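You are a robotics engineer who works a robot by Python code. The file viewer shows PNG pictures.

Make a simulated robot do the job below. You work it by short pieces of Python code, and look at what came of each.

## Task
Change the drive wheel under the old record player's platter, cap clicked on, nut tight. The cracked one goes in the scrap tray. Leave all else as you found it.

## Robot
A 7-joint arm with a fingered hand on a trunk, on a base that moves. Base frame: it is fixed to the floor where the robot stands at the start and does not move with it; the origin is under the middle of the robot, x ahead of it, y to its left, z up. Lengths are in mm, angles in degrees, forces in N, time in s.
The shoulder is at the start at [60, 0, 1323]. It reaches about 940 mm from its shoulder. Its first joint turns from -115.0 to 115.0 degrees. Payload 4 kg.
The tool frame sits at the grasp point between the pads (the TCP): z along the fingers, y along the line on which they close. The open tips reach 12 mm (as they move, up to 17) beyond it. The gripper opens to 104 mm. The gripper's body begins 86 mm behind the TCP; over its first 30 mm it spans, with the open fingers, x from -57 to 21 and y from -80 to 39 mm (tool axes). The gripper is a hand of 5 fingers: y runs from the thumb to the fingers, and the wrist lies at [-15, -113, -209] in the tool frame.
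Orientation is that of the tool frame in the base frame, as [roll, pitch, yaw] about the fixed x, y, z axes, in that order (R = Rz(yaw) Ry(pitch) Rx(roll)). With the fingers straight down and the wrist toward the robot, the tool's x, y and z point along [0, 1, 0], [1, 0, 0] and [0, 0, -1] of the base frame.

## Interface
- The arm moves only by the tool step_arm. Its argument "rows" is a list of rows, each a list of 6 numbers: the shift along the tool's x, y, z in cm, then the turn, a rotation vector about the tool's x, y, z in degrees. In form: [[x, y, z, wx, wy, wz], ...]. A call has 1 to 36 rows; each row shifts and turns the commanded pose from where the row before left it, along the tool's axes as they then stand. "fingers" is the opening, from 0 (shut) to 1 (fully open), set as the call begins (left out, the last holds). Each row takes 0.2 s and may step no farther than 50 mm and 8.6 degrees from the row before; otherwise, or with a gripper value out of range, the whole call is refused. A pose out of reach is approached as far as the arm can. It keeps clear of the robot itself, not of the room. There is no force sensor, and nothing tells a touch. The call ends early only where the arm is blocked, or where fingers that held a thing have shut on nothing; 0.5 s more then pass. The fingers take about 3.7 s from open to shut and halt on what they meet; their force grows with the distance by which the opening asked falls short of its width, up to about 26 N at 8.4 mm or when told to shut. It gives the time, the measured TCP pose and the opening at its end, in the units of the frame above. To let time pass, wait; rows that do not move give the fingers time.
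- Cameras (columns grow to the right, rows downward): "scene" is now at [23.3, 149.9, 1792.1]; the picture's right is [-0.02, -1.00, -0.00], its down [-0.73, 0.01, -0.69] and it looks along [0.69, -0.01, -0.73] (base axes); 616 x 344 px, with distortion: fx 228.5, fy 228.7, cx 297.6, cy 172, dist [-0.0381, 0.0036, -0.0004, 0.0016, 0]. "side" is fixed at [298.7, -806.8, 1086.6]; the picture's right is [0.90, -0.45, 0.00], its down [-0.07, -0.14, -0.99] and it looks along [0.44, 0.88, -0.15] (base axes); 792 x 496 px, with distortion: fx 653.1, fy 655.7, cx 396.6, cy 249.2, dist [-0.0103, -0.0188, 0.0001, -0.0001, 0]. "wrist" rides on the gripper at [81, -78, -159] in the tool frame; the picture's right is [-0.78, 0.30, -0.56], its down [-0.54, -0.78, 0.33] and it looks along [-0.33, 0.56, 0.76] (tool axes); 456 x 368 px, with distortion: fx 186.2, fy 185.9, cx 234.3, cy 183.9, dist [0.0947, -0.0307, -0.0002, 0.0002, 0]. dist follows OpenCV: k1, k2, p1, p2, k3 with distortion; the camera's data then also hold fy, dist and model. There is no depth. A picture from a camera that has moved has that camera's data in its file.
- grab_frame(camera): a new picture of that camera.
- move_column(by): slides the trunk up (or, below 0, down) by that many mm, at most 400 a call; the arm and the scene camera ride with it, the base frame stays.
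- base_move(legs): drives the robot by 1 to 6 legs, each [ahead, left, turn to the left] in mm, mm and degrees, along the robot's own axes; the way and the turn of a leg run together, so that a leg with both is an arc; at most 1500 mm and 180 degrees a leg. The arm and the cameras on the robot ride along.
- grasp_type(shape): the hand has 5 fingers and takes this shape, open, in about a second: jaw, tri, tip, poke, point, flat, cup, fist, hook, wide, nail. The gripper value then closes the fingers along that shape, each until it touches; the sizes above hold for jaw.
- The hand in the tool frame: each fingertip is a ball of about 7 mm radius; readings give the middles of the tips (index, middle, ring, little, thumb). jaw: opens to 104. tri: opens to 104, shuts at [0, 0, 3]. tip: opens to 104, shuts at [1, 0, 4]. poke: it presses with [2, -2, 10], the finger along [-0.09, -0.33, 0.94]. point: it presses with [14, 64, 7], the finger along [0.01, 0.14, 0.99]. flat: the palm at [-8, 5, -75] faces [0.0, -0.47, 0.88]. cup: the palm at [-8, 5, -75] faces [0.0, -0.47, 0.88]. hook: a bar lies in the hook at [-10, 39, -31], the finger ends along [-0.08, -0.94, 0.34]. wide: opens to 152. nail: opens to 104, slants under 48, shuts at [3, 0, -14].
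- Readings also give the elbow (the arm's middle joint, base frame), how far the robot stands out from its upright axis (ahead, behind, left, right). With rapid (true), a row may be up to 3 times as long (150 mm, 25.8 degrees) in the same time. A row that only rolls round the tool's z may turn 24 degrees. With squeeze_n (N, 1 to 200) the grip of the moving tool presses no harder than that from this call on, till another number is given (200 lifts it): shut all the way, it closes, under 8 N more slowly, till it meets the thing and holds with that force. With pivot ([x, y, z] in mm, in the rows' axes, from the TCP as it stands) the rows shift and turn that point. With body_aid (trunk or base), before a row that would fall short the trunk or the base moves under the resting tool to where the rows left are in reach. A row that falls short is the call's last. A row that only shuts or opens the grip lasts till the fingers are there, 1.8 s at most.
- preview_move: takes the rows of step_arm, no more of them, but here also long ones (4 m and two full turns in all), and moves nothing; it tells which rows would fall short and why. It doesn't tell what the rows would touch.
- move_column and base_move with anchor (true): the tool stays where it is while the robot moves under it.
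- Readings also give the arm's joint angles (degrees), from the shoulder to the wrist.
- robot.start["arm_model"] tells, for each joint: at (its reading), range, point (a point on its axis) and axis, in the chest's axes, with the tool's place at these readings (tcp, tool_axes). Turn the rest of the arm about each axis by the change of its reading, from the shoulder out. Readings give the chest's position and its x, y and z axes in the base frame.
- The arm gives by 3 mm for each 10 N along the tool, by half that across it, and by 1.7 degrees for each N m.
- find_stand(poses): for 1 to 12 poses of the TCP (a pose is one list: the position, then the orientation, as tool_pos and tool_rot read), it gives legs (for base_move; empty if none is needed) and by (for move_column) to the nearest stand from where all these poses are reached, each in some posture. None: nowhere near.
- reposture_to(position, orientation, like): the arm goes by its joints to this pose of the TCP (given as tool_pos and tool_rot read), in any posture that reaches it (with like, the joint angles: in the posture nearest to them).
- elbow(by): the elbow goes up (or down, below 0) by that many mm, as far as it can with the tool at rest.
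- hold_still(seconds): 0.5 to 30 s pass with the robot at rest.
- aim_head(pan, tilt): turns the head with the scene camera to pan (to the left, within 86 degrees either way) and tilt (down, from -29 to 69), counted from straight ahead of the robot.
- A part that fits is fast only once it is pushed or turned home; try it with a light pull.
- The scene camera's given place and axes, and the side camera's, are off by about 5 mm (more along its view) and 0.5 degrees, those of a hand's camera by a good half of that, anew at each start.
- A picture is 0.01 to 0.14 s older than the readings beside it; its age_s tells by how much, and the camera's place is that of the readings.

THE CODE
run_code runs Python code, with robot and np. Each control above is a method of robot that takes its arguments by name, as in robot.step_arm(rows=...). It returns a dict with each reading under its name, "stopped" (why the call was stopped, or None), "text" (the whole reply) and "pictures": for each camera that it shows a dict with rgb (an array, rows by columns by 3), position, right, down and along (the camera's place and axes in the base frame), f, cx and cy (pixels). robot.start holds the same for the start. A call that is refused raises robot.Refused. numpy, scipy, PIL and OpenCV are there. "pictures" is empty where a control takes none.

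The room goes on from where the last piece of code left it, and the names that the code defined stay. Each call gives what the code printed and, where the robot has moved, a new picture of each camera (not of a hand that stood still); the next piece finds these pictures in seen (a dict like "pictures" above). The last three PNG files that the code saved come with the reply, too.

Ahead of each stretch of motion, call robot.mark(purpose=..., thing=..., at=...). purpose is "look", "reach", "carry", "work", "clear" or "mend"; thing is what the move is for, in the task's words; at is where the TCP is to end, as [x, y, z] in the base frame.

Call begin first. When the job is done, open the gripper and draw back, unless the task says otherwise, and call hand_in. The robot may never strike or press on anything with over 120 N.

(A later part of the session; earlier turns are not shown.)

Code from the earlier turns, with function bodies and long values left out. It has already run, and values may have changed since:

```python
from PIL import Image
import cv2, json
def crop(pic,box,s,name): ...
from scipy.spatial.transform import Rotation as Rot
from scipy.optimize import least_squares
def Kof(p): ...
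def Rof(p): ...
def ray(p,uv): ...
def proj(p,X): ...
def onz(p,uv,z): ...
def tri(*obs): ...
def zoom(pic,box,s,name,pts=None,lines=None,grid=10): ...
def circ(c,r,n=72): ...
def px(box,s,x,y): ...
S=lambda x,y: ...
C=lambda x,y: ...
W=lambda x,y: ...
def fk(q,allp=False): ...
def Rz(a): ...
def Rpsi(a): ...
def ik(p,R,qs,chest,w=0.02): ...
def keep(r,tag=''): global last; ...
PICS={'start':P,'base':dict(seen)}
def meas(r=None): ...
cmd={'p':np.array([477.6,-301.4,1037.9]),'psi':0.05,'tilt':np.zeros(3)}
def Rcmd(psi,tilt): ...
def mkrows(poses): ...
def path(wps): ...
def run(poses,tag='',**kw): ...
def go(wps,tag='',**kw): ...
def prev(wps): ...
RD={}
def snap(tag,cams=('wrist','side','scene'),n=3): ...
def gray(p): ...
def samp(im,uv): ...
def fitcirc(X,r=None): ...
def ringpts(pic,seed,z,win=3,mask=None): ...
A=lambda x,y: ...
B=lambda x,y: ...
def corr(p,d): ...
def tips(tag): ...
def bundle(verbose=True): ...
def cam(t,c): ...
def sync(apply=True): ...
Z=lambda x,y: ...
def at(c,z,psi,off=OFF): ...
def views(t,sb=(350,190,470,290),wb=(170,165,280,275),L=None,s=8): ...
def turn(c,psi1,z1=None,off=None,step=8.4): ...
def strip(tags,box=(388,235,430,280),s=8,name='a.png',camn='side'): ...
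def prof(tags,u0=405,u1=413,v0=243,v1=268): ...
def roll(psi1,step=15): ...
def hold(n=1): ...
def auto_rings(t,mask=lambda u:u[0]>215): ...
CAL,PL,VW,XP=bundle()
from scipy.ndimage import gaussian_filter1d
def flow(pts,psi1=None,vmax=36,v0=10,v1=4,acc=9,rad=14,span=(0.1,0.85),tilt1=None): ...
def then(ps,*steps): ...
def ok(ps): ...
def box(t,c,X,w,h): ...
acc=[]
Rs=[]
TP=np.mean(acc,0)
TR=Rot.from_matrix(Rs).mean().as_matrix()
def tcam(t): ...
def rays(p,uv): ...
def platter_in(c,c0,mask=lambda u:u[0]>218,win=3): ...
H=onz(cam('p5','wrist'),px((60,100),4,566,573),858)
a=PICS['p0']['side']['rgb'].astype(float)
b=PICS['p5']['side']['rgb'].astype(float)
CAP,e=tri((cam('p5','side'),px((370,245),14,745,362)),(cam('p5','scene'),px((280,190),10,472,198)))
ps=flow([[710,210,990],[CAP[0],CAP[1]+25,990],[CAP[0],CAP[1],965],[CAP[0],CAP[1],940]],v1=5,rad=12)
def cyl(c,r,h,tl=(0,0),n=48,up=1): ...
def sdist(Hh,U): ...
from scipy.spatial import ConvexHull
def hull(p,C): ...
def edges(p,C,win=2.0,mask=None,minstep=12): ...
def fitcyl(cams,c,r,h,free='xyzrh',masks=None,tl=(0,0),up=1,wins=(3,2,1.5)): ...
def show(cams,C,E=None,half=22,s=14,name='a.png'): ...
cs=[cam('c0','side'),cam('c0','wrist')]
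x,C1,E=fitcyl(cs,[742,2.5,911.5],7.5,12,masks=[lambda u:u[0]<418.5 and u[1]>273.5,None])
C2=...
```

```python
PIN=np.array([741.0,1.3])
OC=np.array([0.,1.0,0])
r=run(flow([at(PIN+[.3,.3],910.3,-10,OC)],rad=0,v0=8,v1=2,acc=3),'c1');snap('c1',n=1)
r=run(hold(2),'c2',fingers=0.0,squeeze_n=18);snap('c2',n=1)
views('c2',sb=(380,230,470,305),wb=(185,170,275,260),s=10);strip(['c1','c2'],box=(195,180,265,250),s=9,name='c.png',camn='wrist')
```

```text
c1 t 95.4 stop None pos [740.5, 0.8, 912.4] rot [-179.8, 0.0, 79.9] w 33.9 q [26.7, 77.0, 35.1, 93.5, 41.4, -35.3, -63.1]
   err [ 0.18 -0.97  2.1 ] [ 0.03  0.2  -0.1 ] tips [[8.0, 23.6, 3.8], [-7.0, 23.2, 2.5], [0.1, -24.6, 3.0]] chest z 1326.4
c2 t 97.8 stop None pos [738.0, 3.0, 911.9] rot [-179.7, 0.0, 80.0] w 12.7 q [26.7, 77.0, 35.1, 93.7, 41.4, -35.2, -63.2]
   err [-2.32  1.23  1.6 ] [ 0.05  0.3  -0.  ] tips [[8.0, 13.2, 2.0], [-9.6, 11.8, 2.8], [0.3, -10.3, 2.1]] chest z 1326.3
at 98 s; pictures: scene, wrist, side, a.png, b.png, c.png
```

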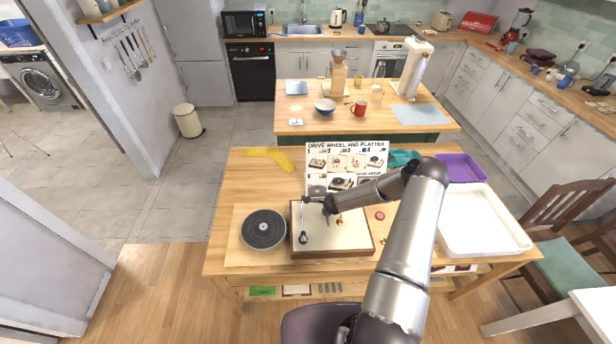

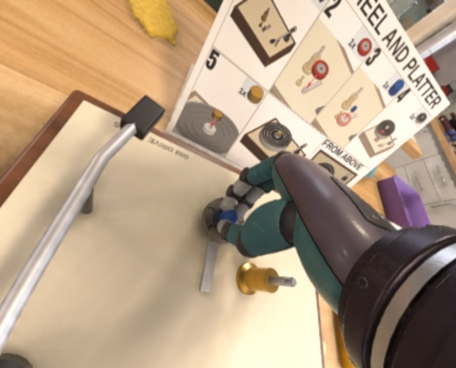

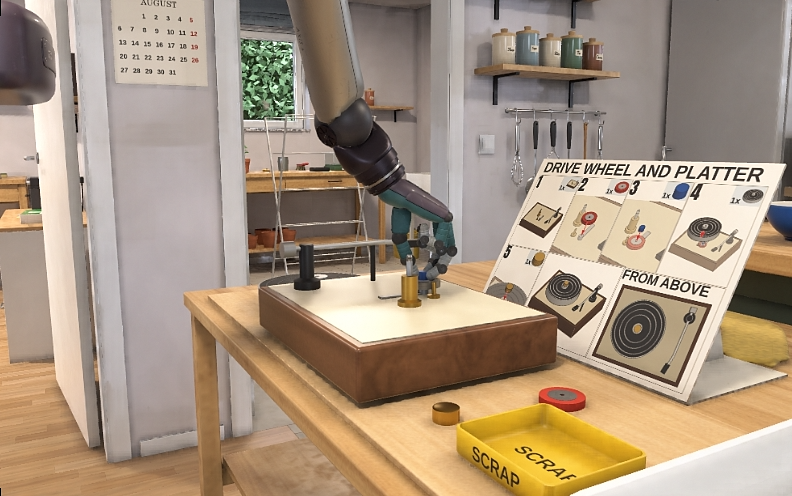

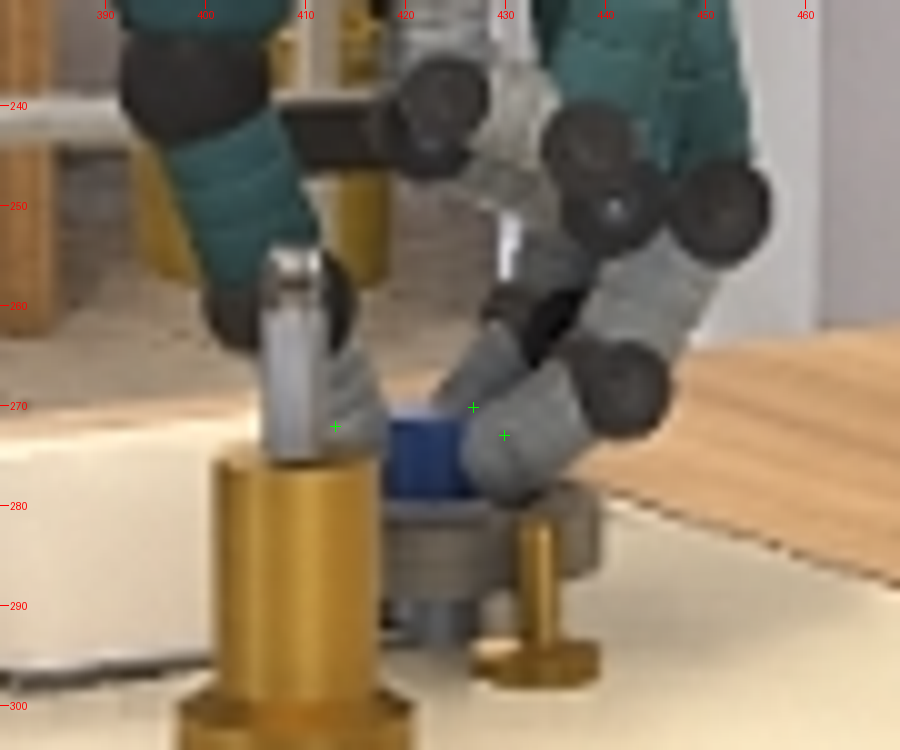

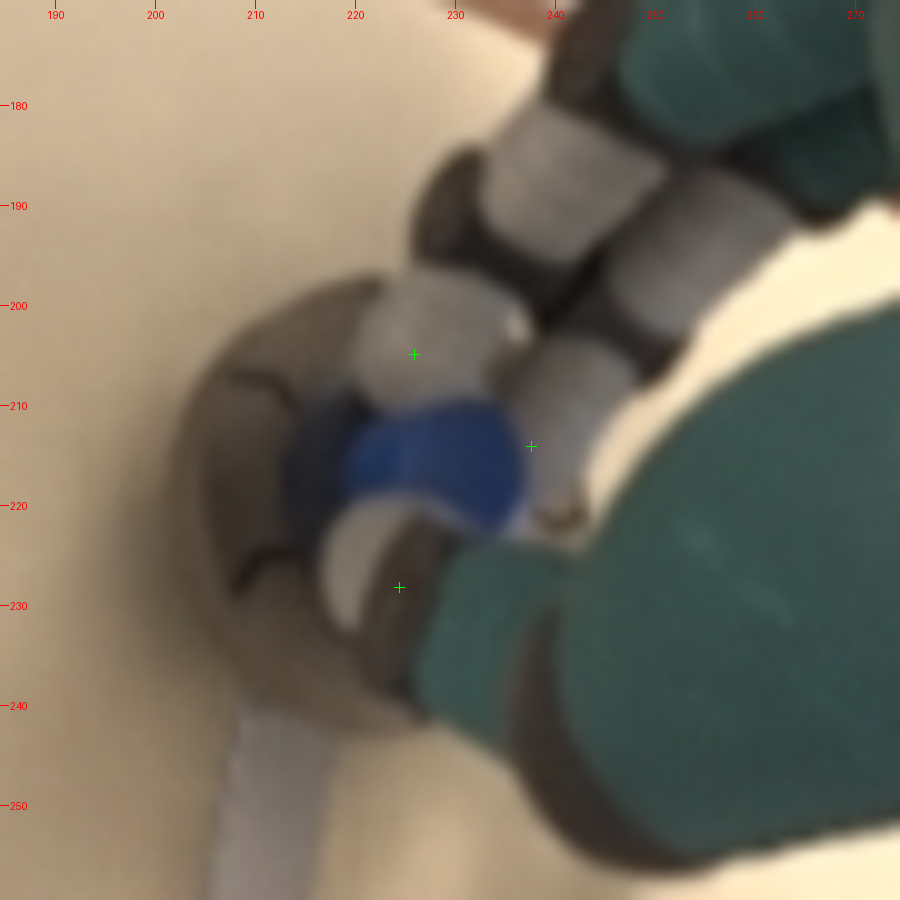

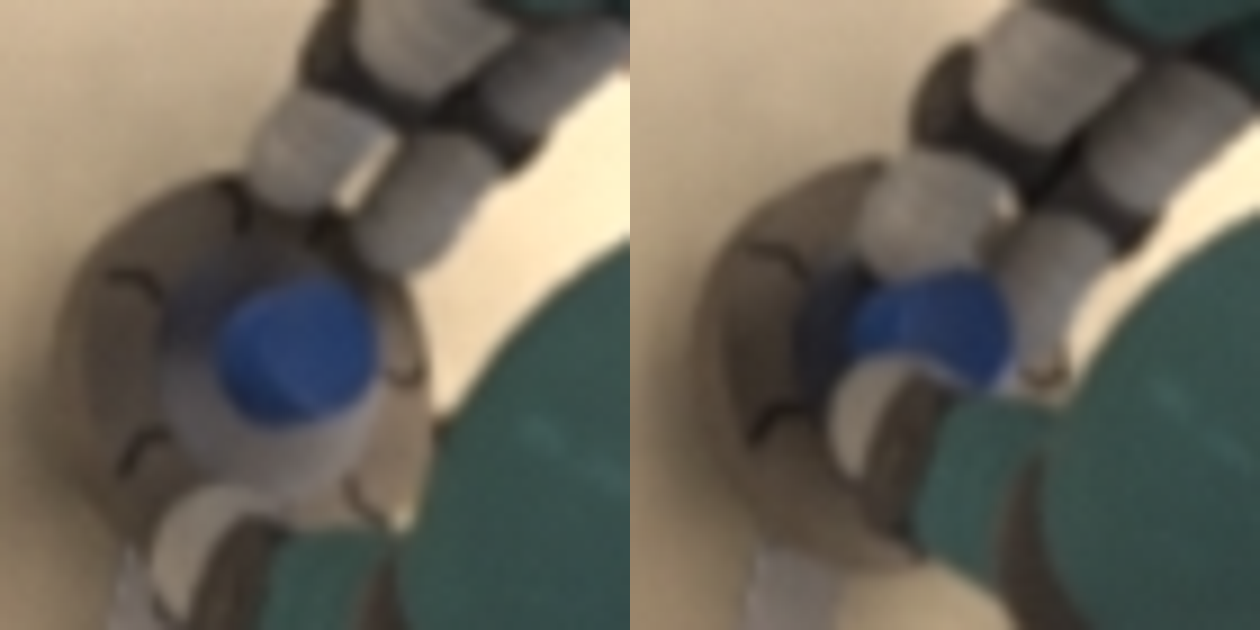

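```python
sync()
robot.mark(purpose='work',thing='cap',at=[*PIN,922])
r=go([(cmd['p']+[-0.5,0,9],None,1.5)],'c3');snap('c3',n=1)
views('c3',sb=(380,230,470,305),wb=(185,170,275,260),s=10);strip(['c2','c3'],box=(195,180,265,250),s=9,name='c.png',camn='wrist')
```

```text
sync [-0.39 -0.23  0.24] [0.19 0.42 0.27]
c3 t 99.6 stop None pos [740.0, 2.6, 919.4] rot [-179.9, 0.0, 79.9] w 12.5 q [26.8, 75.5, 35.1, 94.6, 42.4, -35.1, -63.3]
   err [ 0.58  1.06 -0.14] [ 0.02  0.1  -0.1 ] tips [[8.4, 14.2, 1.8], [-8.6, 12.3, 3.7], [0.8, -7.7, 2.1]] chest z 1326.4
at 100 s; pictures: scene, wrist, side, a.png, b.png, c.png
```

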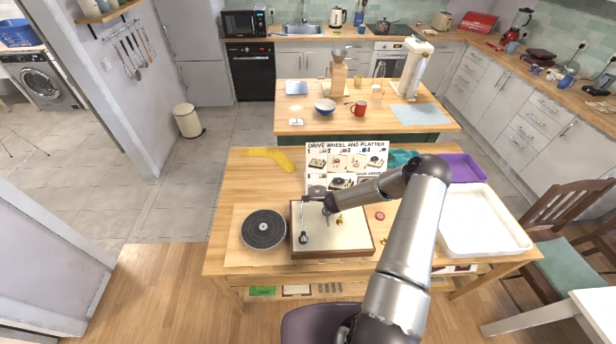

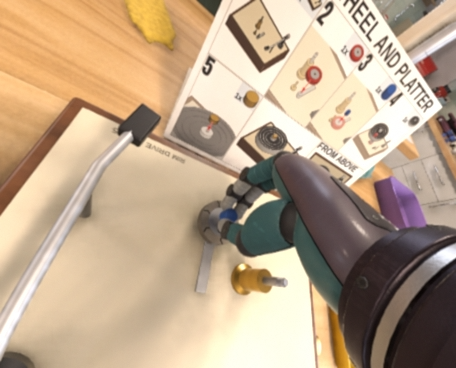

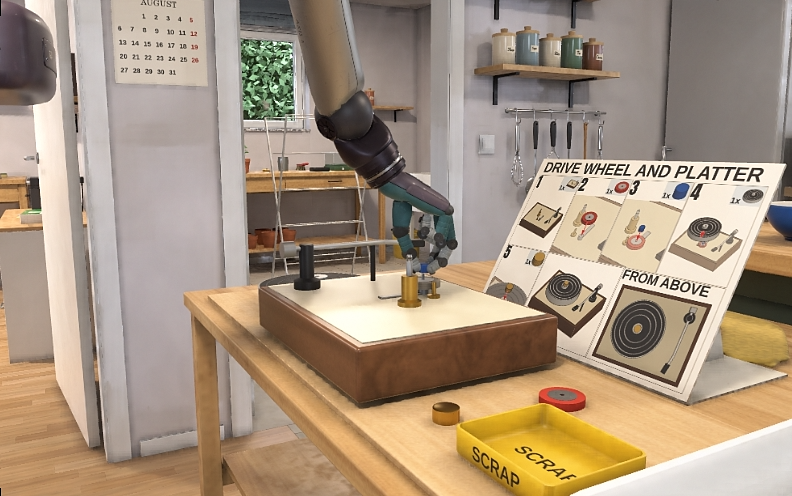

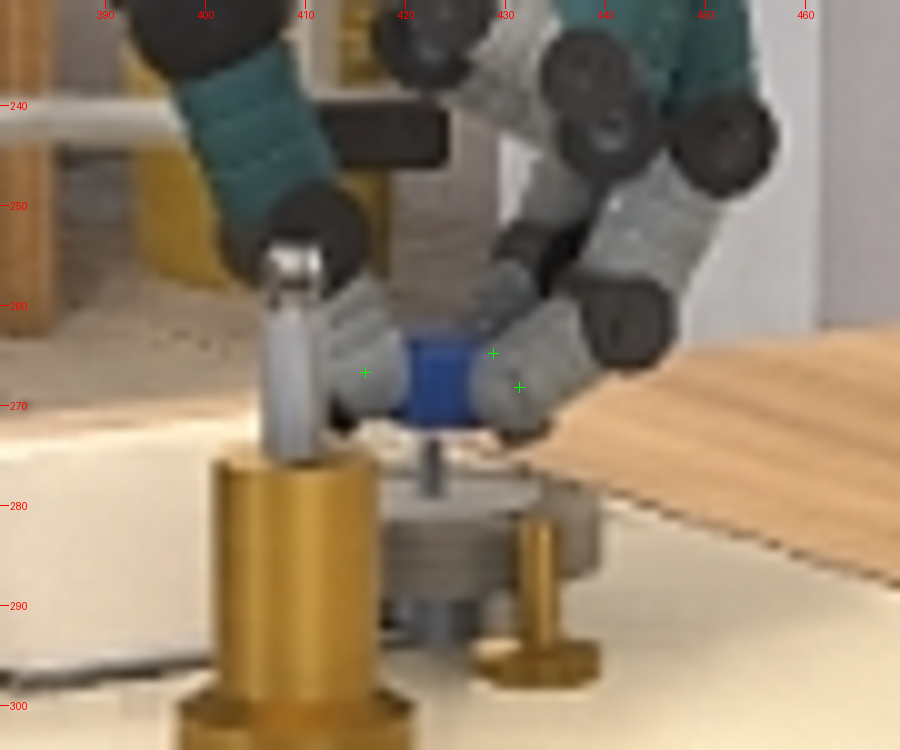

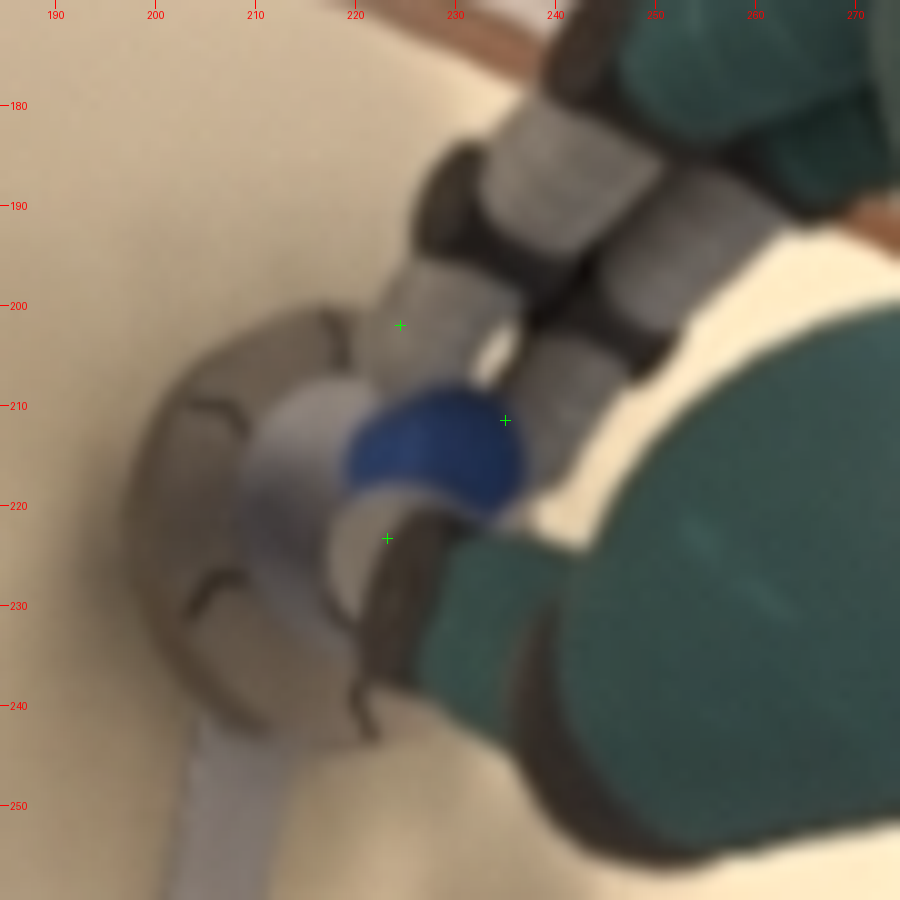

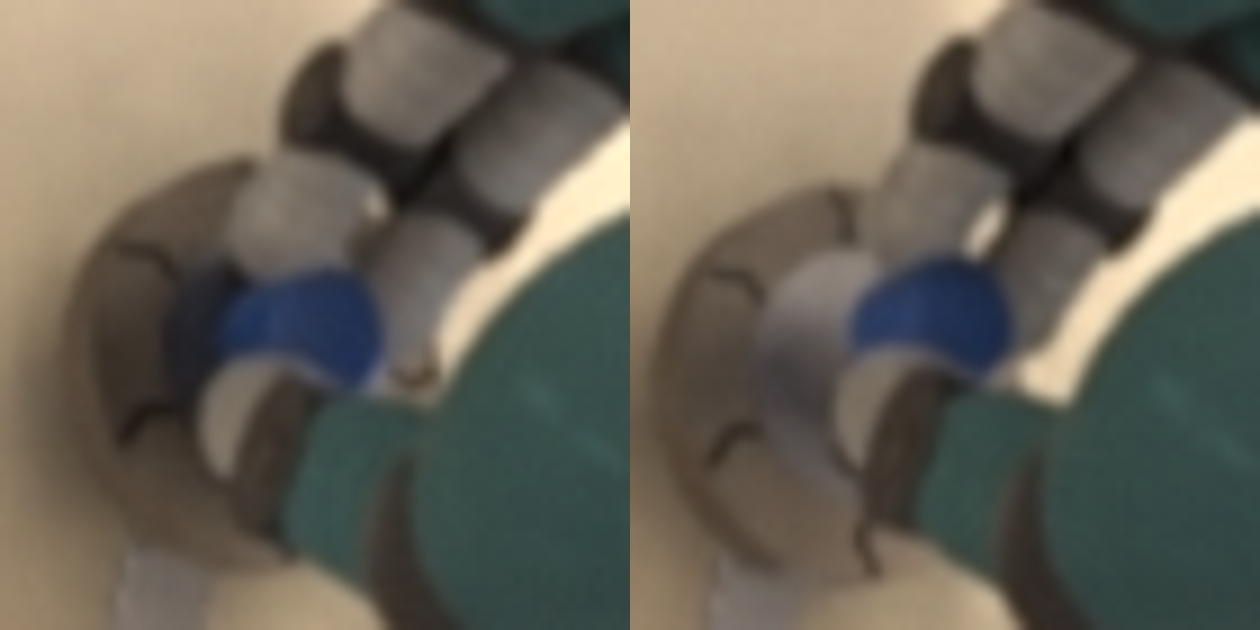

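```python
robot.mark(purpose='carry',thing='cap',at=[765,-115,891])
r=run(ok(flow([[740,1.5,938],[765,-55,940],[765,-115,935],[765,-115,899]],vmax=28,v0=6,v1=4,acc=6,rad=8)),'c4');snap('c4',n=1)
assert r['stopped'] is None
r=go([([765,-115,891],None,2.7)],'c5',squeeze_n=4);snap('c5',n=1)
b=box('c5','side',[767,-115,895],60,50)
views('c5',sb=box('c5','side',[767,-115,900],90,75),wb=(185,170,275,260),s=10);strip(['c4','c5'],box=b,s=10,name='c.png')
```

```text
c4 t 102.1 stop None pos [763.6, -113.8, 899.0] rot [-179.9, 0.0, 79.9] w 12.4 q [35.8, 78.2, 30.8, 84.8, 39.6, -21.6, -70.2]
   err [-1.4  1.2  0. ] [ 0.02  0.1  -0.1 ] tips [[8.2, 13.2, 2.1], [-10.1, 12.1, 3.9], [0.3, -9.5, 2.0]] chest z 1324.5
c5 t 103.3 stop None pos [764.3, -115.8, 891.5] rot [-179.8, 0.0, 79.9] w 11.9 q [35.9, 79.5, 31.0, 83.9, 38.6, -21.8, -69.8]
   err [-0.7 -0.8  0.5] [ 0.03  0.2  -0.1 ] tips [[8.6, 19.0, 3.9], [-7.7, 11.9, 3.9], [0.8, -12.2, 3.3]] chest z 1324.5
at 103 s; pictures: scene, wrist, side, a.png, b.png, c.png
```

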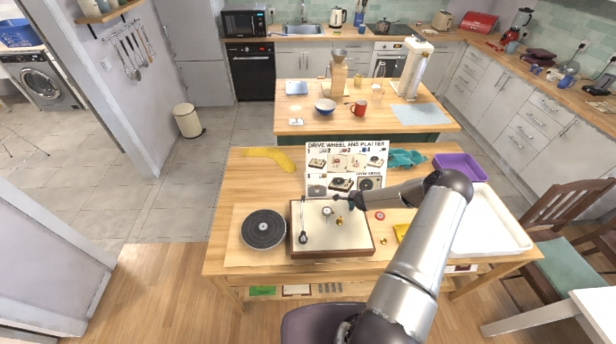

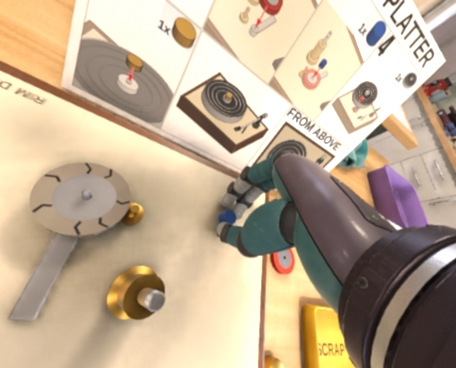

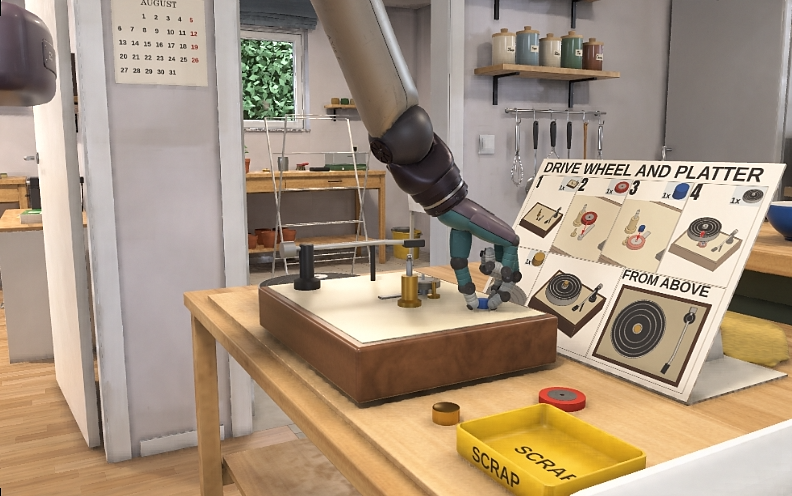

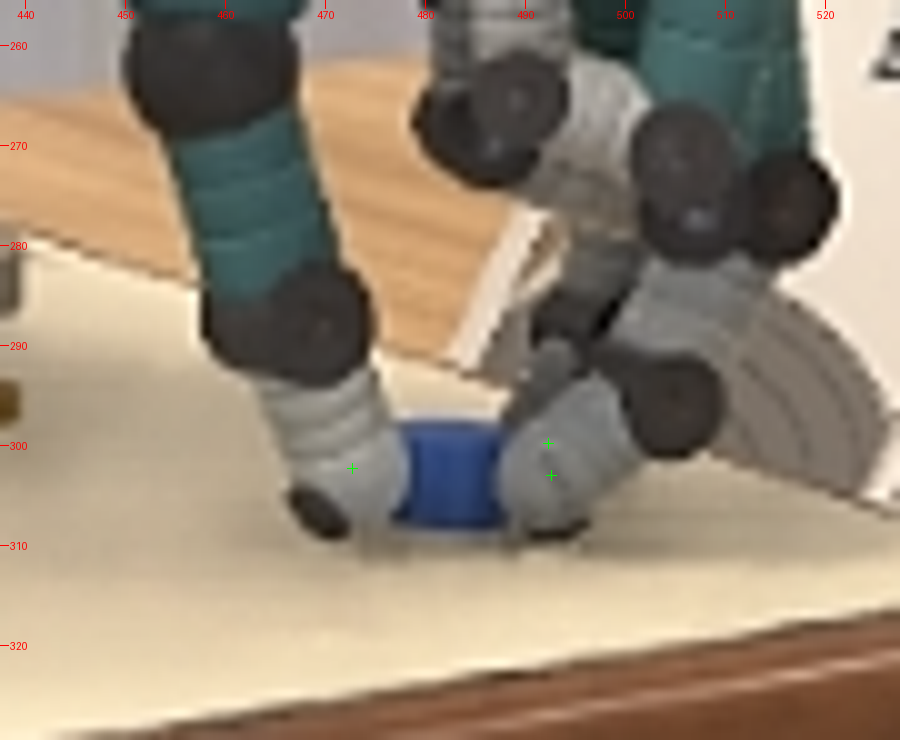

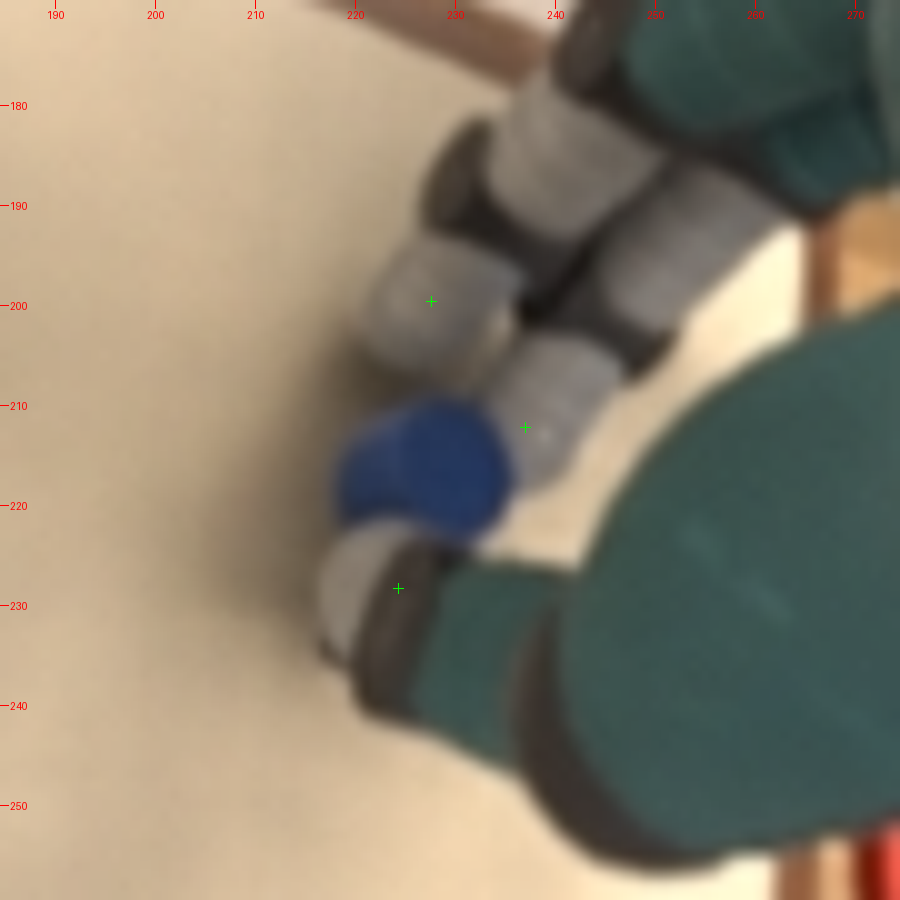

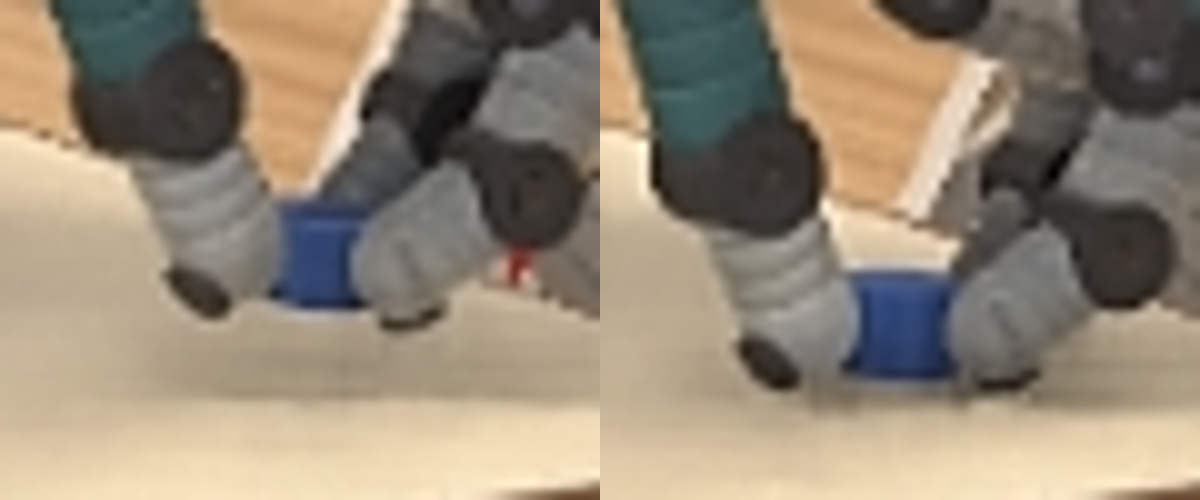

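```python
robot.mark(purpose='clear',thing='cap',at=[765,-115,891])
r=run(hold(),'c6',fingers=0.3);snap('c6',n=1);sync()
robot.mark(purpose='reach',thing='cracked drive wheel',at=[*PIN,897.5])
OW=np.array([0,0.3,0]);T=at(PIN,897.5,-10,OW)
r=run(ok(flow([[765,-115,940],[765,-55,945],[T[0],T[1],945],[T[0],T[1],920]],vmax=28,v0=6,v1=5,acc=6,rad=8)),'w0',fingers=0.62,squeeze_n=200);snap('w0',n=1)
assert r['width']>60 and r['stopped'] is None
r=run(flow([T],v0=7,v1=3,acc=3,rad=0),'w1');snap('w1',n=1)
views('w1',sb=(380,230,500,320),wb=(175,165,275,275),s=9);strip(['c5','c6','w1'],box=b,s=7,name='c.png')
```

```text
c6 t 105.0 stop None pos [764.3, -115.4, 891.0] rot [-179.8, 0.0, 79.9] w 30.7 q [35.8, 79.5, 30.9, 83.9, 38.6, -21.7, -69.9]
   err [-0.7 -0.4  0. ] [ 0.03  0.2  -0.1 ] tips [[7.5, 20.3, 3.8], [-8.0, 22.3, 4.5], [0.2, -23.4, 3.3]] chest z 1324.5
sync [-0.44 -0.    0.08] [0.47 0.33 0.28]
w0 t 107.6 stop None pos [739.9, 1.4, 920.2] rot [-179.8, 0.0, 79.9] w 63.6 q [26.8, 75.3, 35.3, 94.6, 42.8, -35.0, -63.7]
   err [-0.8   0.05  0.2 ] [ 0.03  0.2  -0.1 ] tips [[8.0, 39.6, 3.8], [-8.3, 38.5, 3.6], [-0.5, -40.3, 2.9]] chest z 1324.7
w1 t 108.8 stop None pos [740.2, 2.6, 896.4] rot [-179.8, 0.1, 79.9] w 63.6 q [26.3, 78.8, 34.6, 92.2, 40.0, -35.3, -62.2]
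   err [-0.5   1.25 -1.1 ] [-0.06  0.21 -0.1 ] tips [[8.0, 39.6, 3.8], [-8.3, 38.5, 3.6], [-0.5, -40.3, 2.9]] chest z 1324.7
at 109 s; pictures: scene, wrist, side, a.png, b.png, c.png
```

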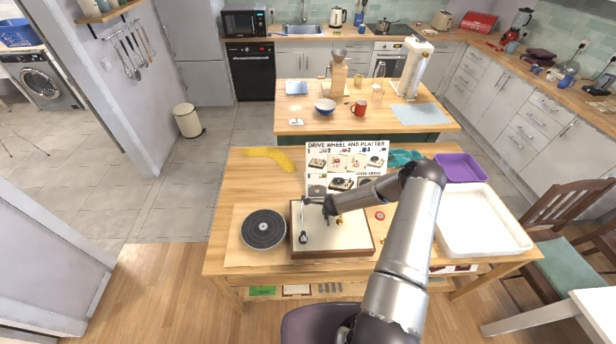

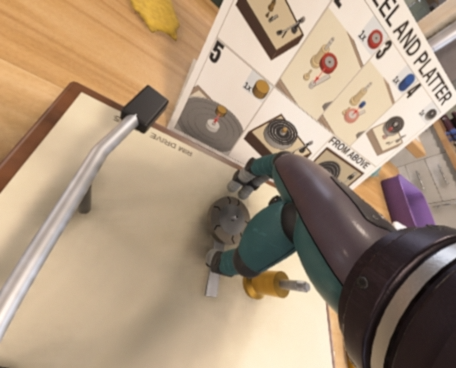

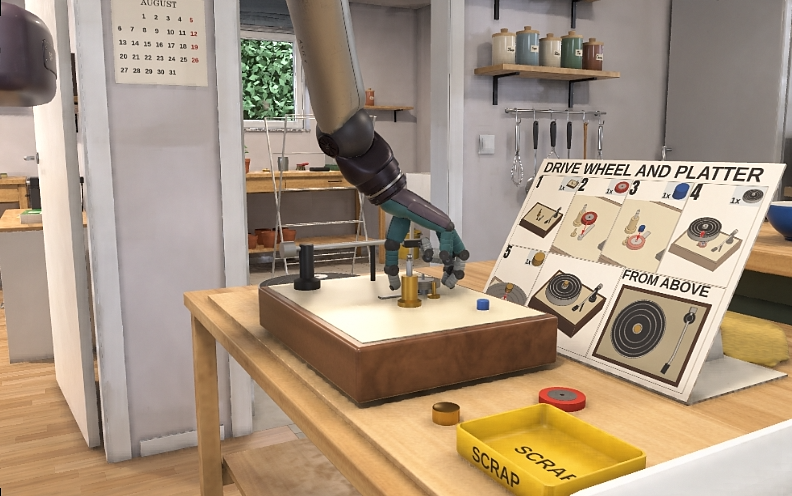

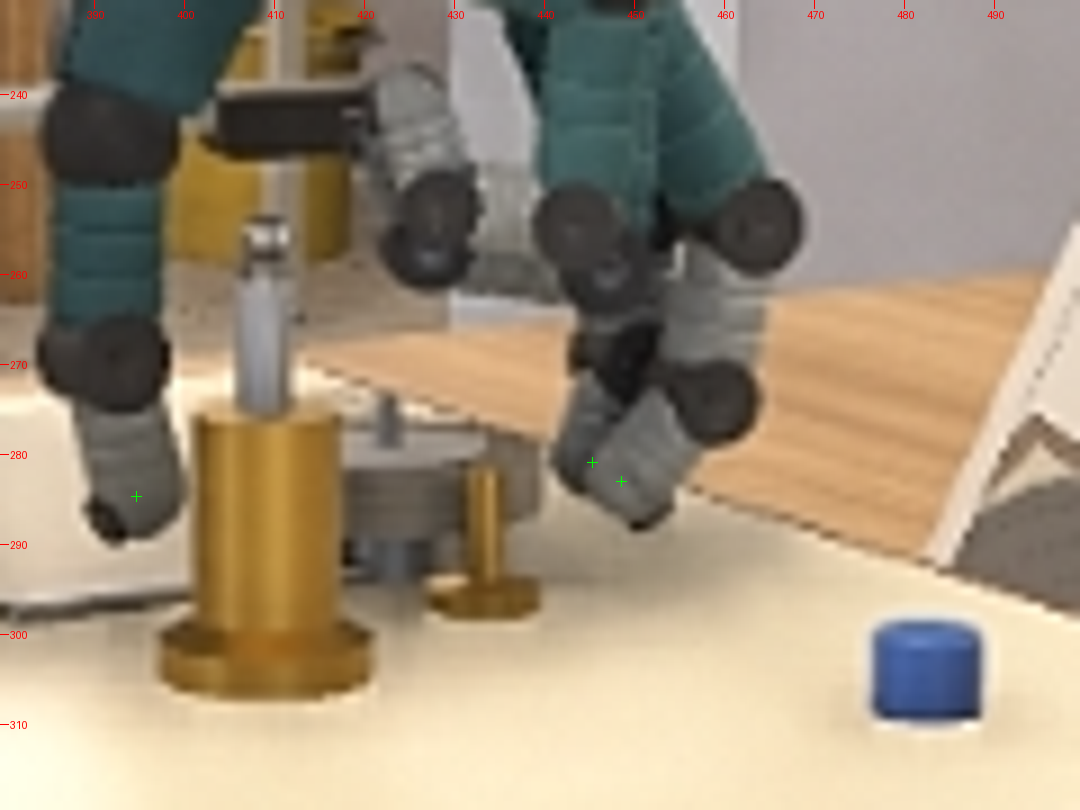

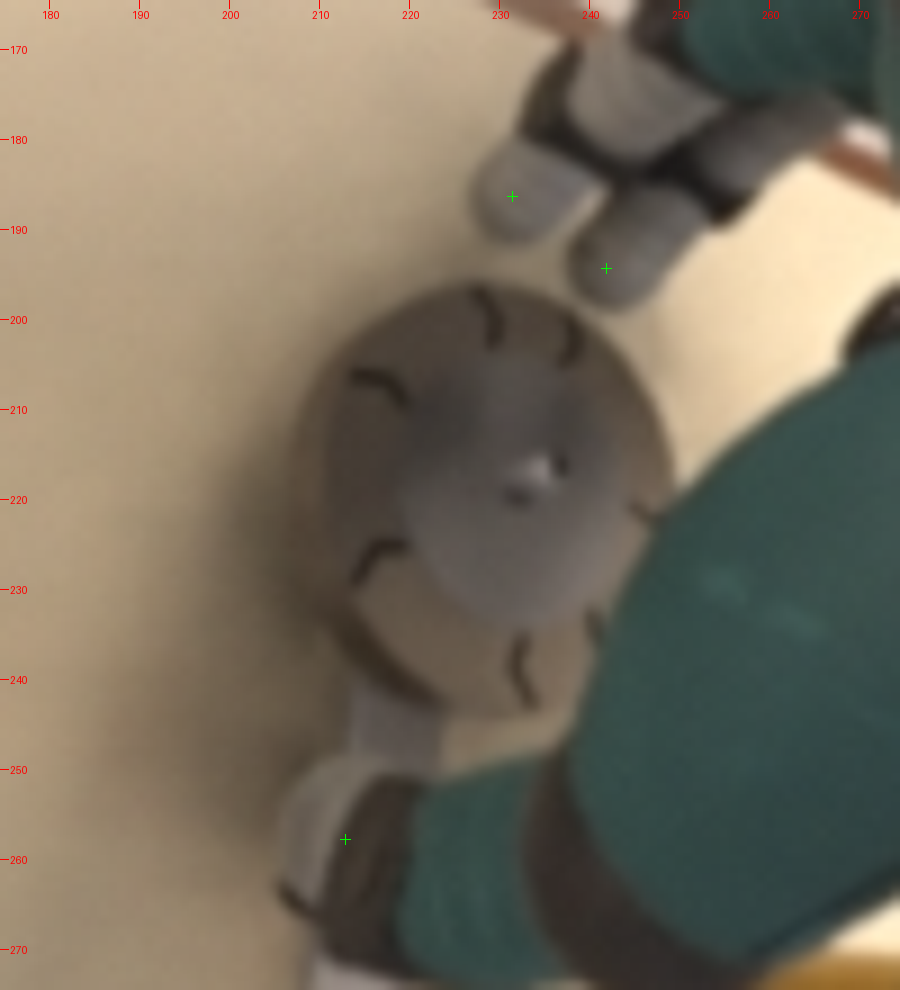

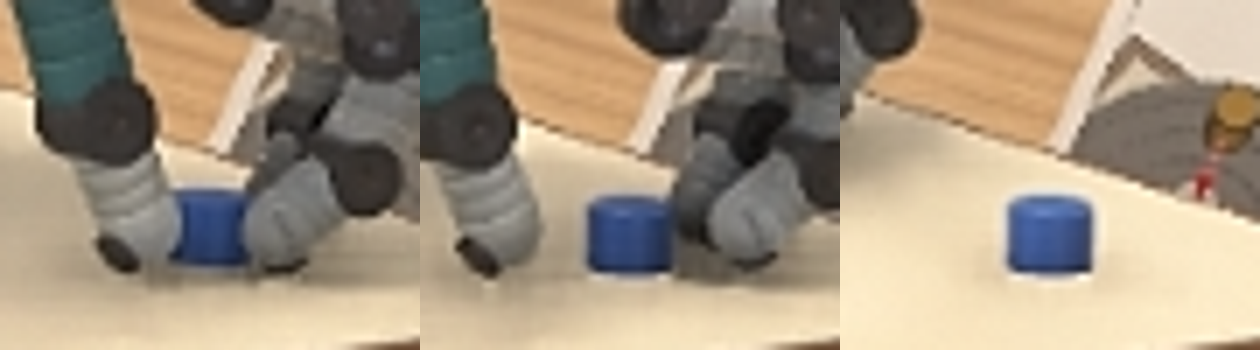

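```python
W1CMD=cmd['p'].copy();sync(False)
r=run(hold(2),'w2',fingers=0.0,squeeze_n=10);snap('w2',n=1)
robot.mark(purpose='carry',thing='cracked drive wheel',at=[648,-383,826])
r=go([(cmd['p']+[0,0,9],None,3),(cmd['p']+[0,0,27],None,6)],'w3');snap('w3',n=1)
views('w3',sb=(380,215,500,305),wb=(175,165,275,275),s=9);strip(['w1','w2','w3'],box=(195,175,265,265),s=6,name='c.png',camn='wrist')
```

```text
sync [ 0.05  0.15 -0.44] [0.47 0.46 0.17]
w2 t 110.8 stop None pos [740.3, 2.7, 896.5] rot [-179.9, 0.0, 79.9] w 41.5 q [26.3, 78.8, 34.6, 92.3, 39.9, -35.3, -62.2]
   err [-0.4   1.35 -1.  ] [ 0.02  0.1  -0.1 ] tips [[7.5, 27.2, 4.3], [-8.4, 27.7, 4.3], [0.5, -29.9, 2.3]] chest z 1324.7
w3 t 112.6 stop None pos [740.6, 2.3, 924.9] rot [-179.9, 0.1, 79.9] w 40.6 q [26.2, 74.3, 34.6, 94.9, 43.3, -34.4, -63.1]
   err [-0.1   0.95  0.4 ] [-0.08  0.12 -0.1 ] tips [[7.5, 27.2, 4.3], [-7.6, 28.4, 4.0], [-1.7, -29.7, 2.6]] chest z 1324.7
at 113 s; pictures: scene, wrist, side, a.png, b.png, c.png
```

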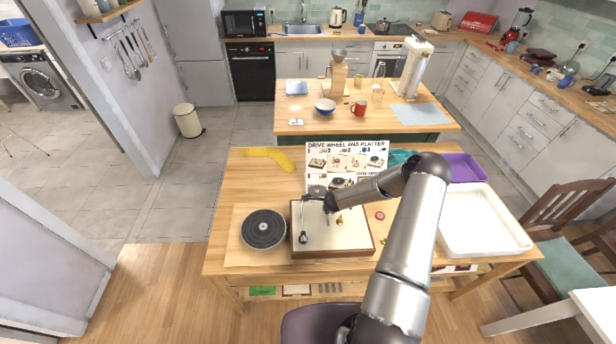

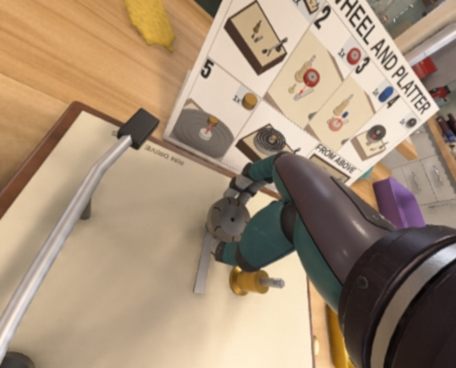

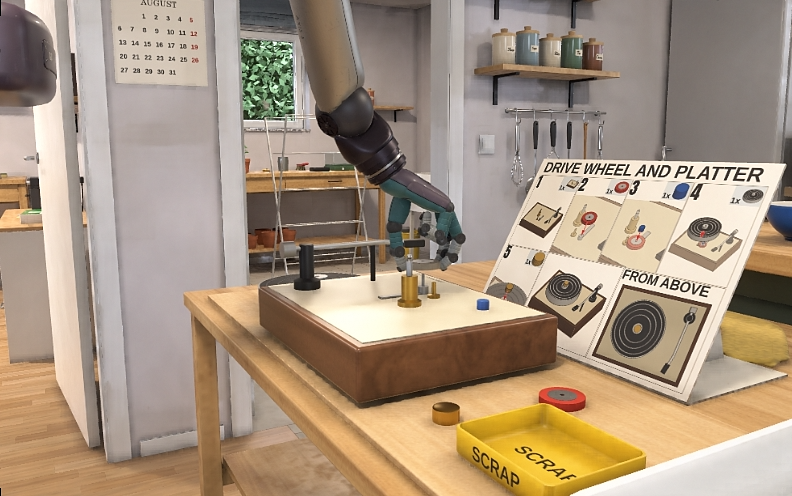

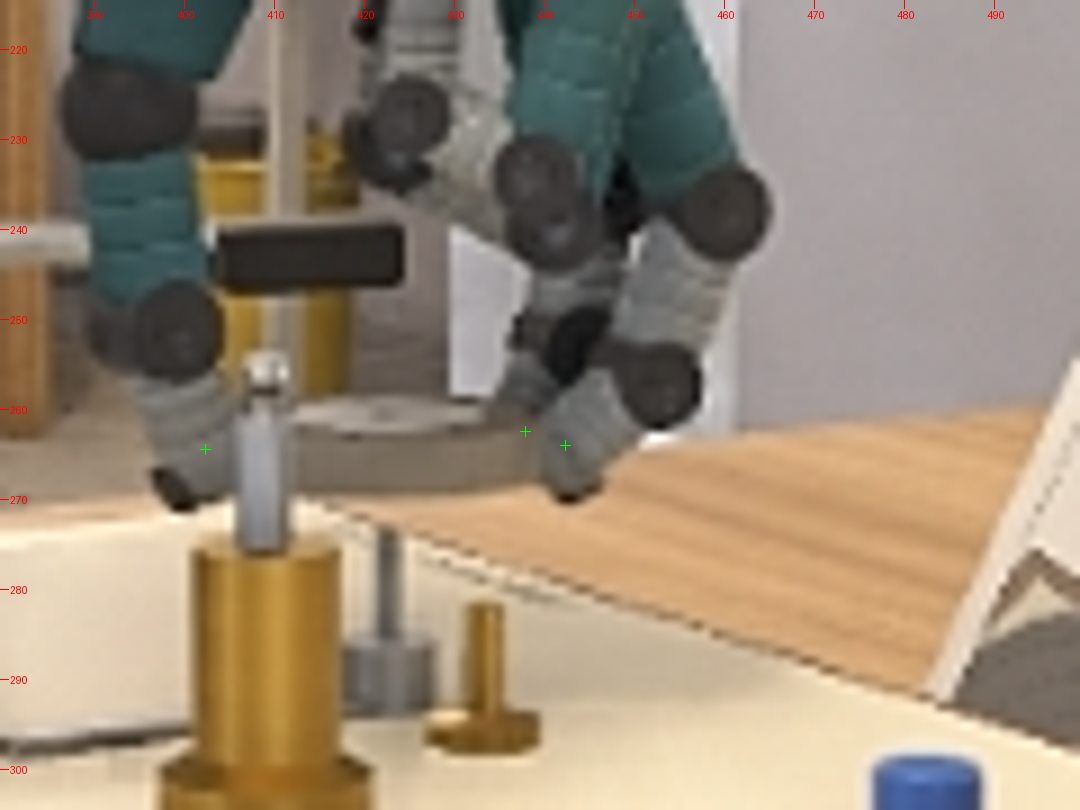

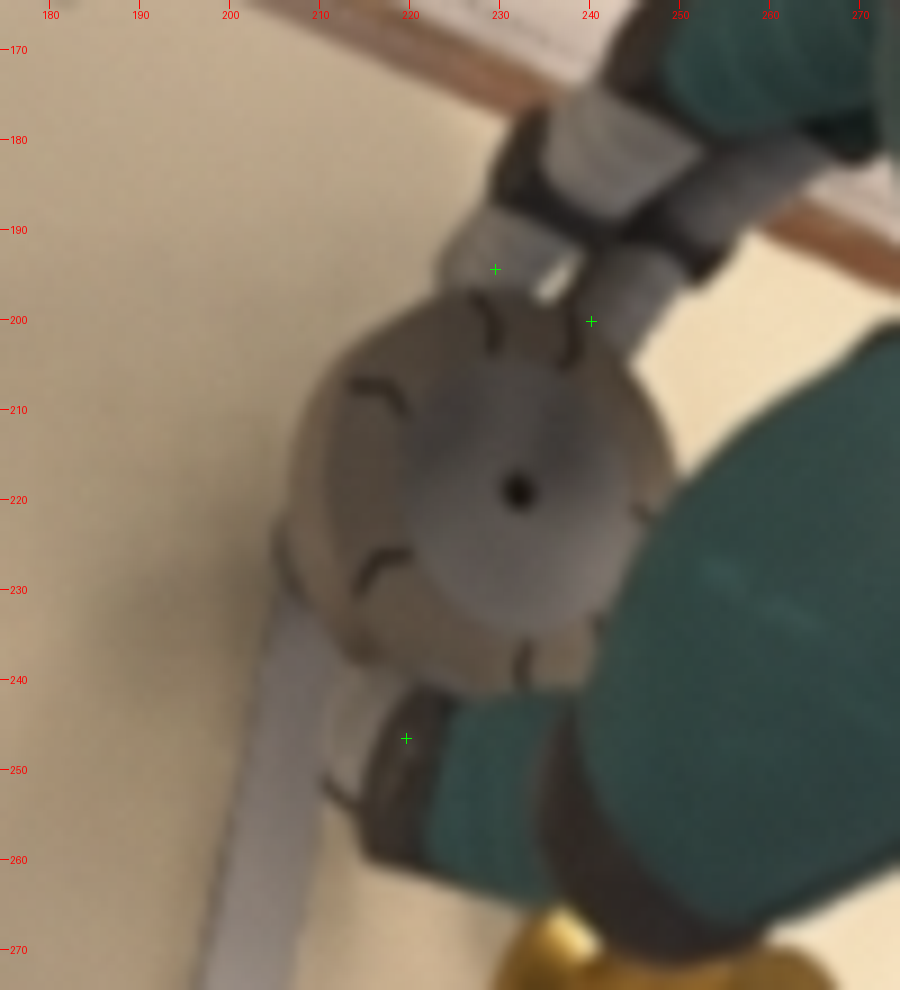

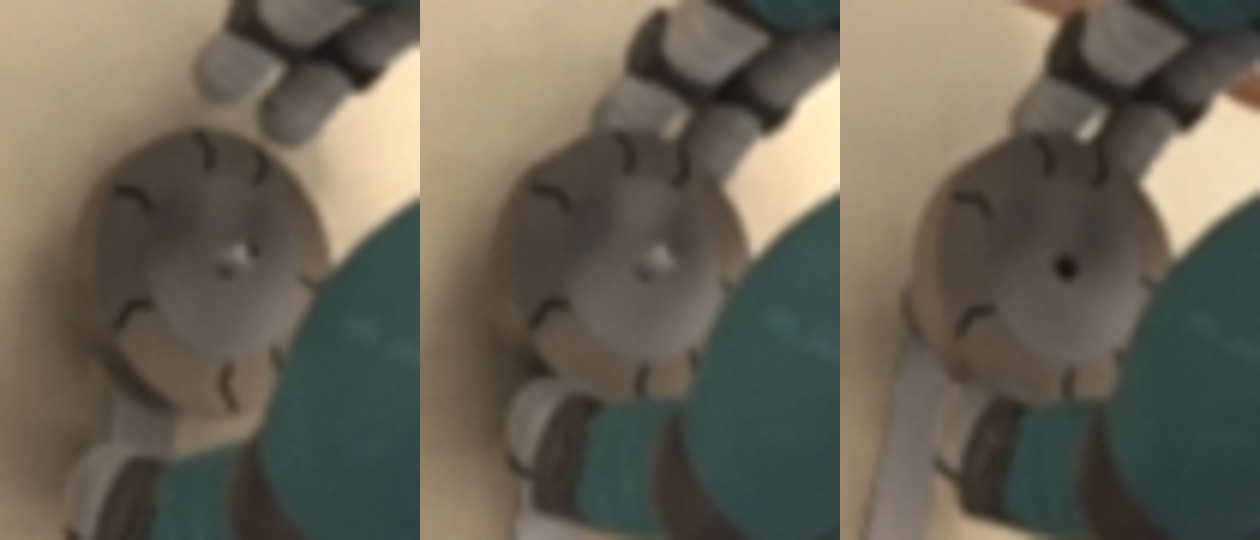

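```python
Ws=cam('base','wrist');Sd=cam('w3','side')
print(tri((Sd,px((240,220),3,912,549)),(Ws,B(1100,812))),tri((Sd,px((240,220),3,647,612)),(Ws,B(1015,985))))
for c,uvs in ((Ws,[B(1100,812),B(1015,985),B(1237,1100),B(1283,930)]),(Sd,[px((240,220),3,912,549),px((240,220),3,647,612),px((240,220),3,925,802),px((240,220),3,1222,697)])):
    Q=np.array([onz(c,u,835) for u in uvs]);print(Q,Q.mean(0))
zoom(Sd,(420,380,680,496),5,'a.png',lines=[proj(Sd,circ([648,-384,811],25))])
```

```text
(array([ 699.03, -320.99,  836.44]), [array([-1.2 ,  1.06]), array([ 0.47, -0.39])]) (array([ 593.22, -321.77,  834.67]), [array([-4.38,  2.77]), array([ 1.58, -1.43])])
[[ 698.24 -320.7   835.  ]
 [ 587.91 -319.84  835.  ]
 [ 598.09 -448.35  835.  ]
 [ 705.77 -446.24  835.  ]] [ 647.5  -383.78  835.  ]
[[ 704.16 -316.58  835.  ]
 [ 599.58 -319.06  835.  ]
 [ 601.57 -448.06  835.  ]
 [ 711.96 -441.05  835.  ]] [ 654.32 -381.19  835.  ]
at 113 s; pictures: a.png
```

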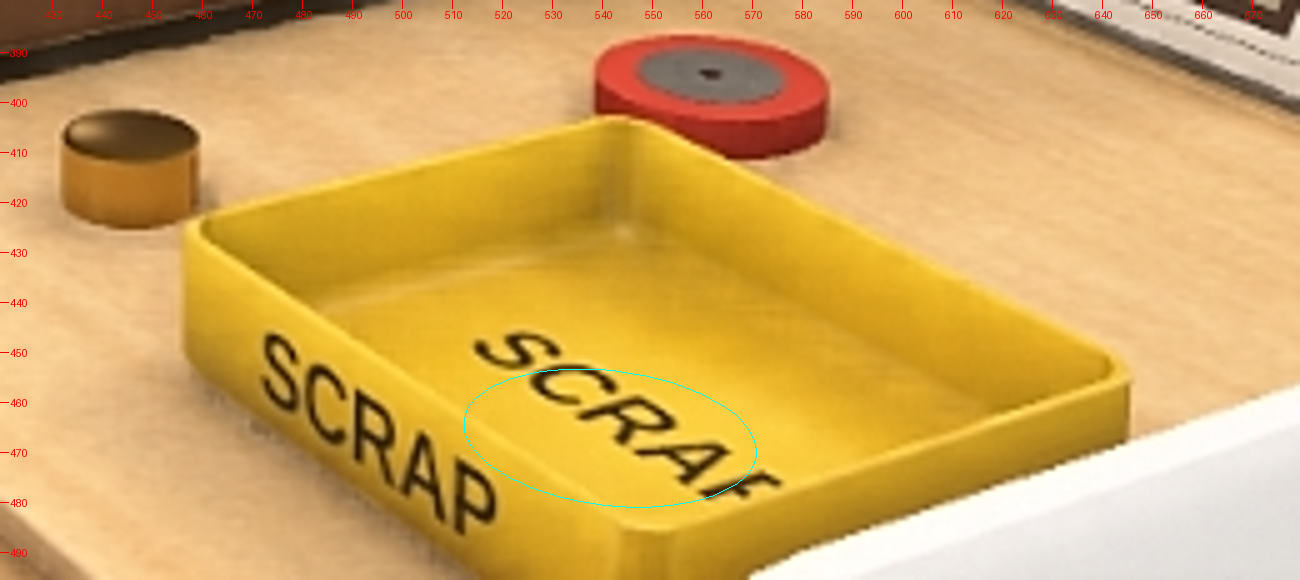

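```python
ps=flow([[741,1,975],[715,-150,970],[649,-383,905],[649,-383,825]],psi1=-50,vmax=32,v0=8,v1=4,acc=6,rad=12,span=(.3,.8))
r=run(ok(ps),'w4');snap('w4',n=1)
views('w4',sb=(420,350,680,496),wb=(150,140,310,300),s=5);strip(['w3','w4'],box=(195,175,265,265),s=8,name='c.png',camn='wrist')
```

```text
w4 t 117.2 stop None pos [646.4, -383.9, 824.4] rot [-179.8, 0.3, 40.1] w 40.6 q [56.4, 88.0, 24.8, 73.4, 41.4, -25.7, -58.3]
   err [-2.6 -0.9 -0.6] [-0.04  0.36  0.1 ] tips [[7.5, 27.2, 4.3], [-8.8, 28.3, 4.5], [1.3, -30.0, 3.0]] chest z 1324.0
at 117 s; pictures: scene, wrist, side, a.png, b.png, c.png
```

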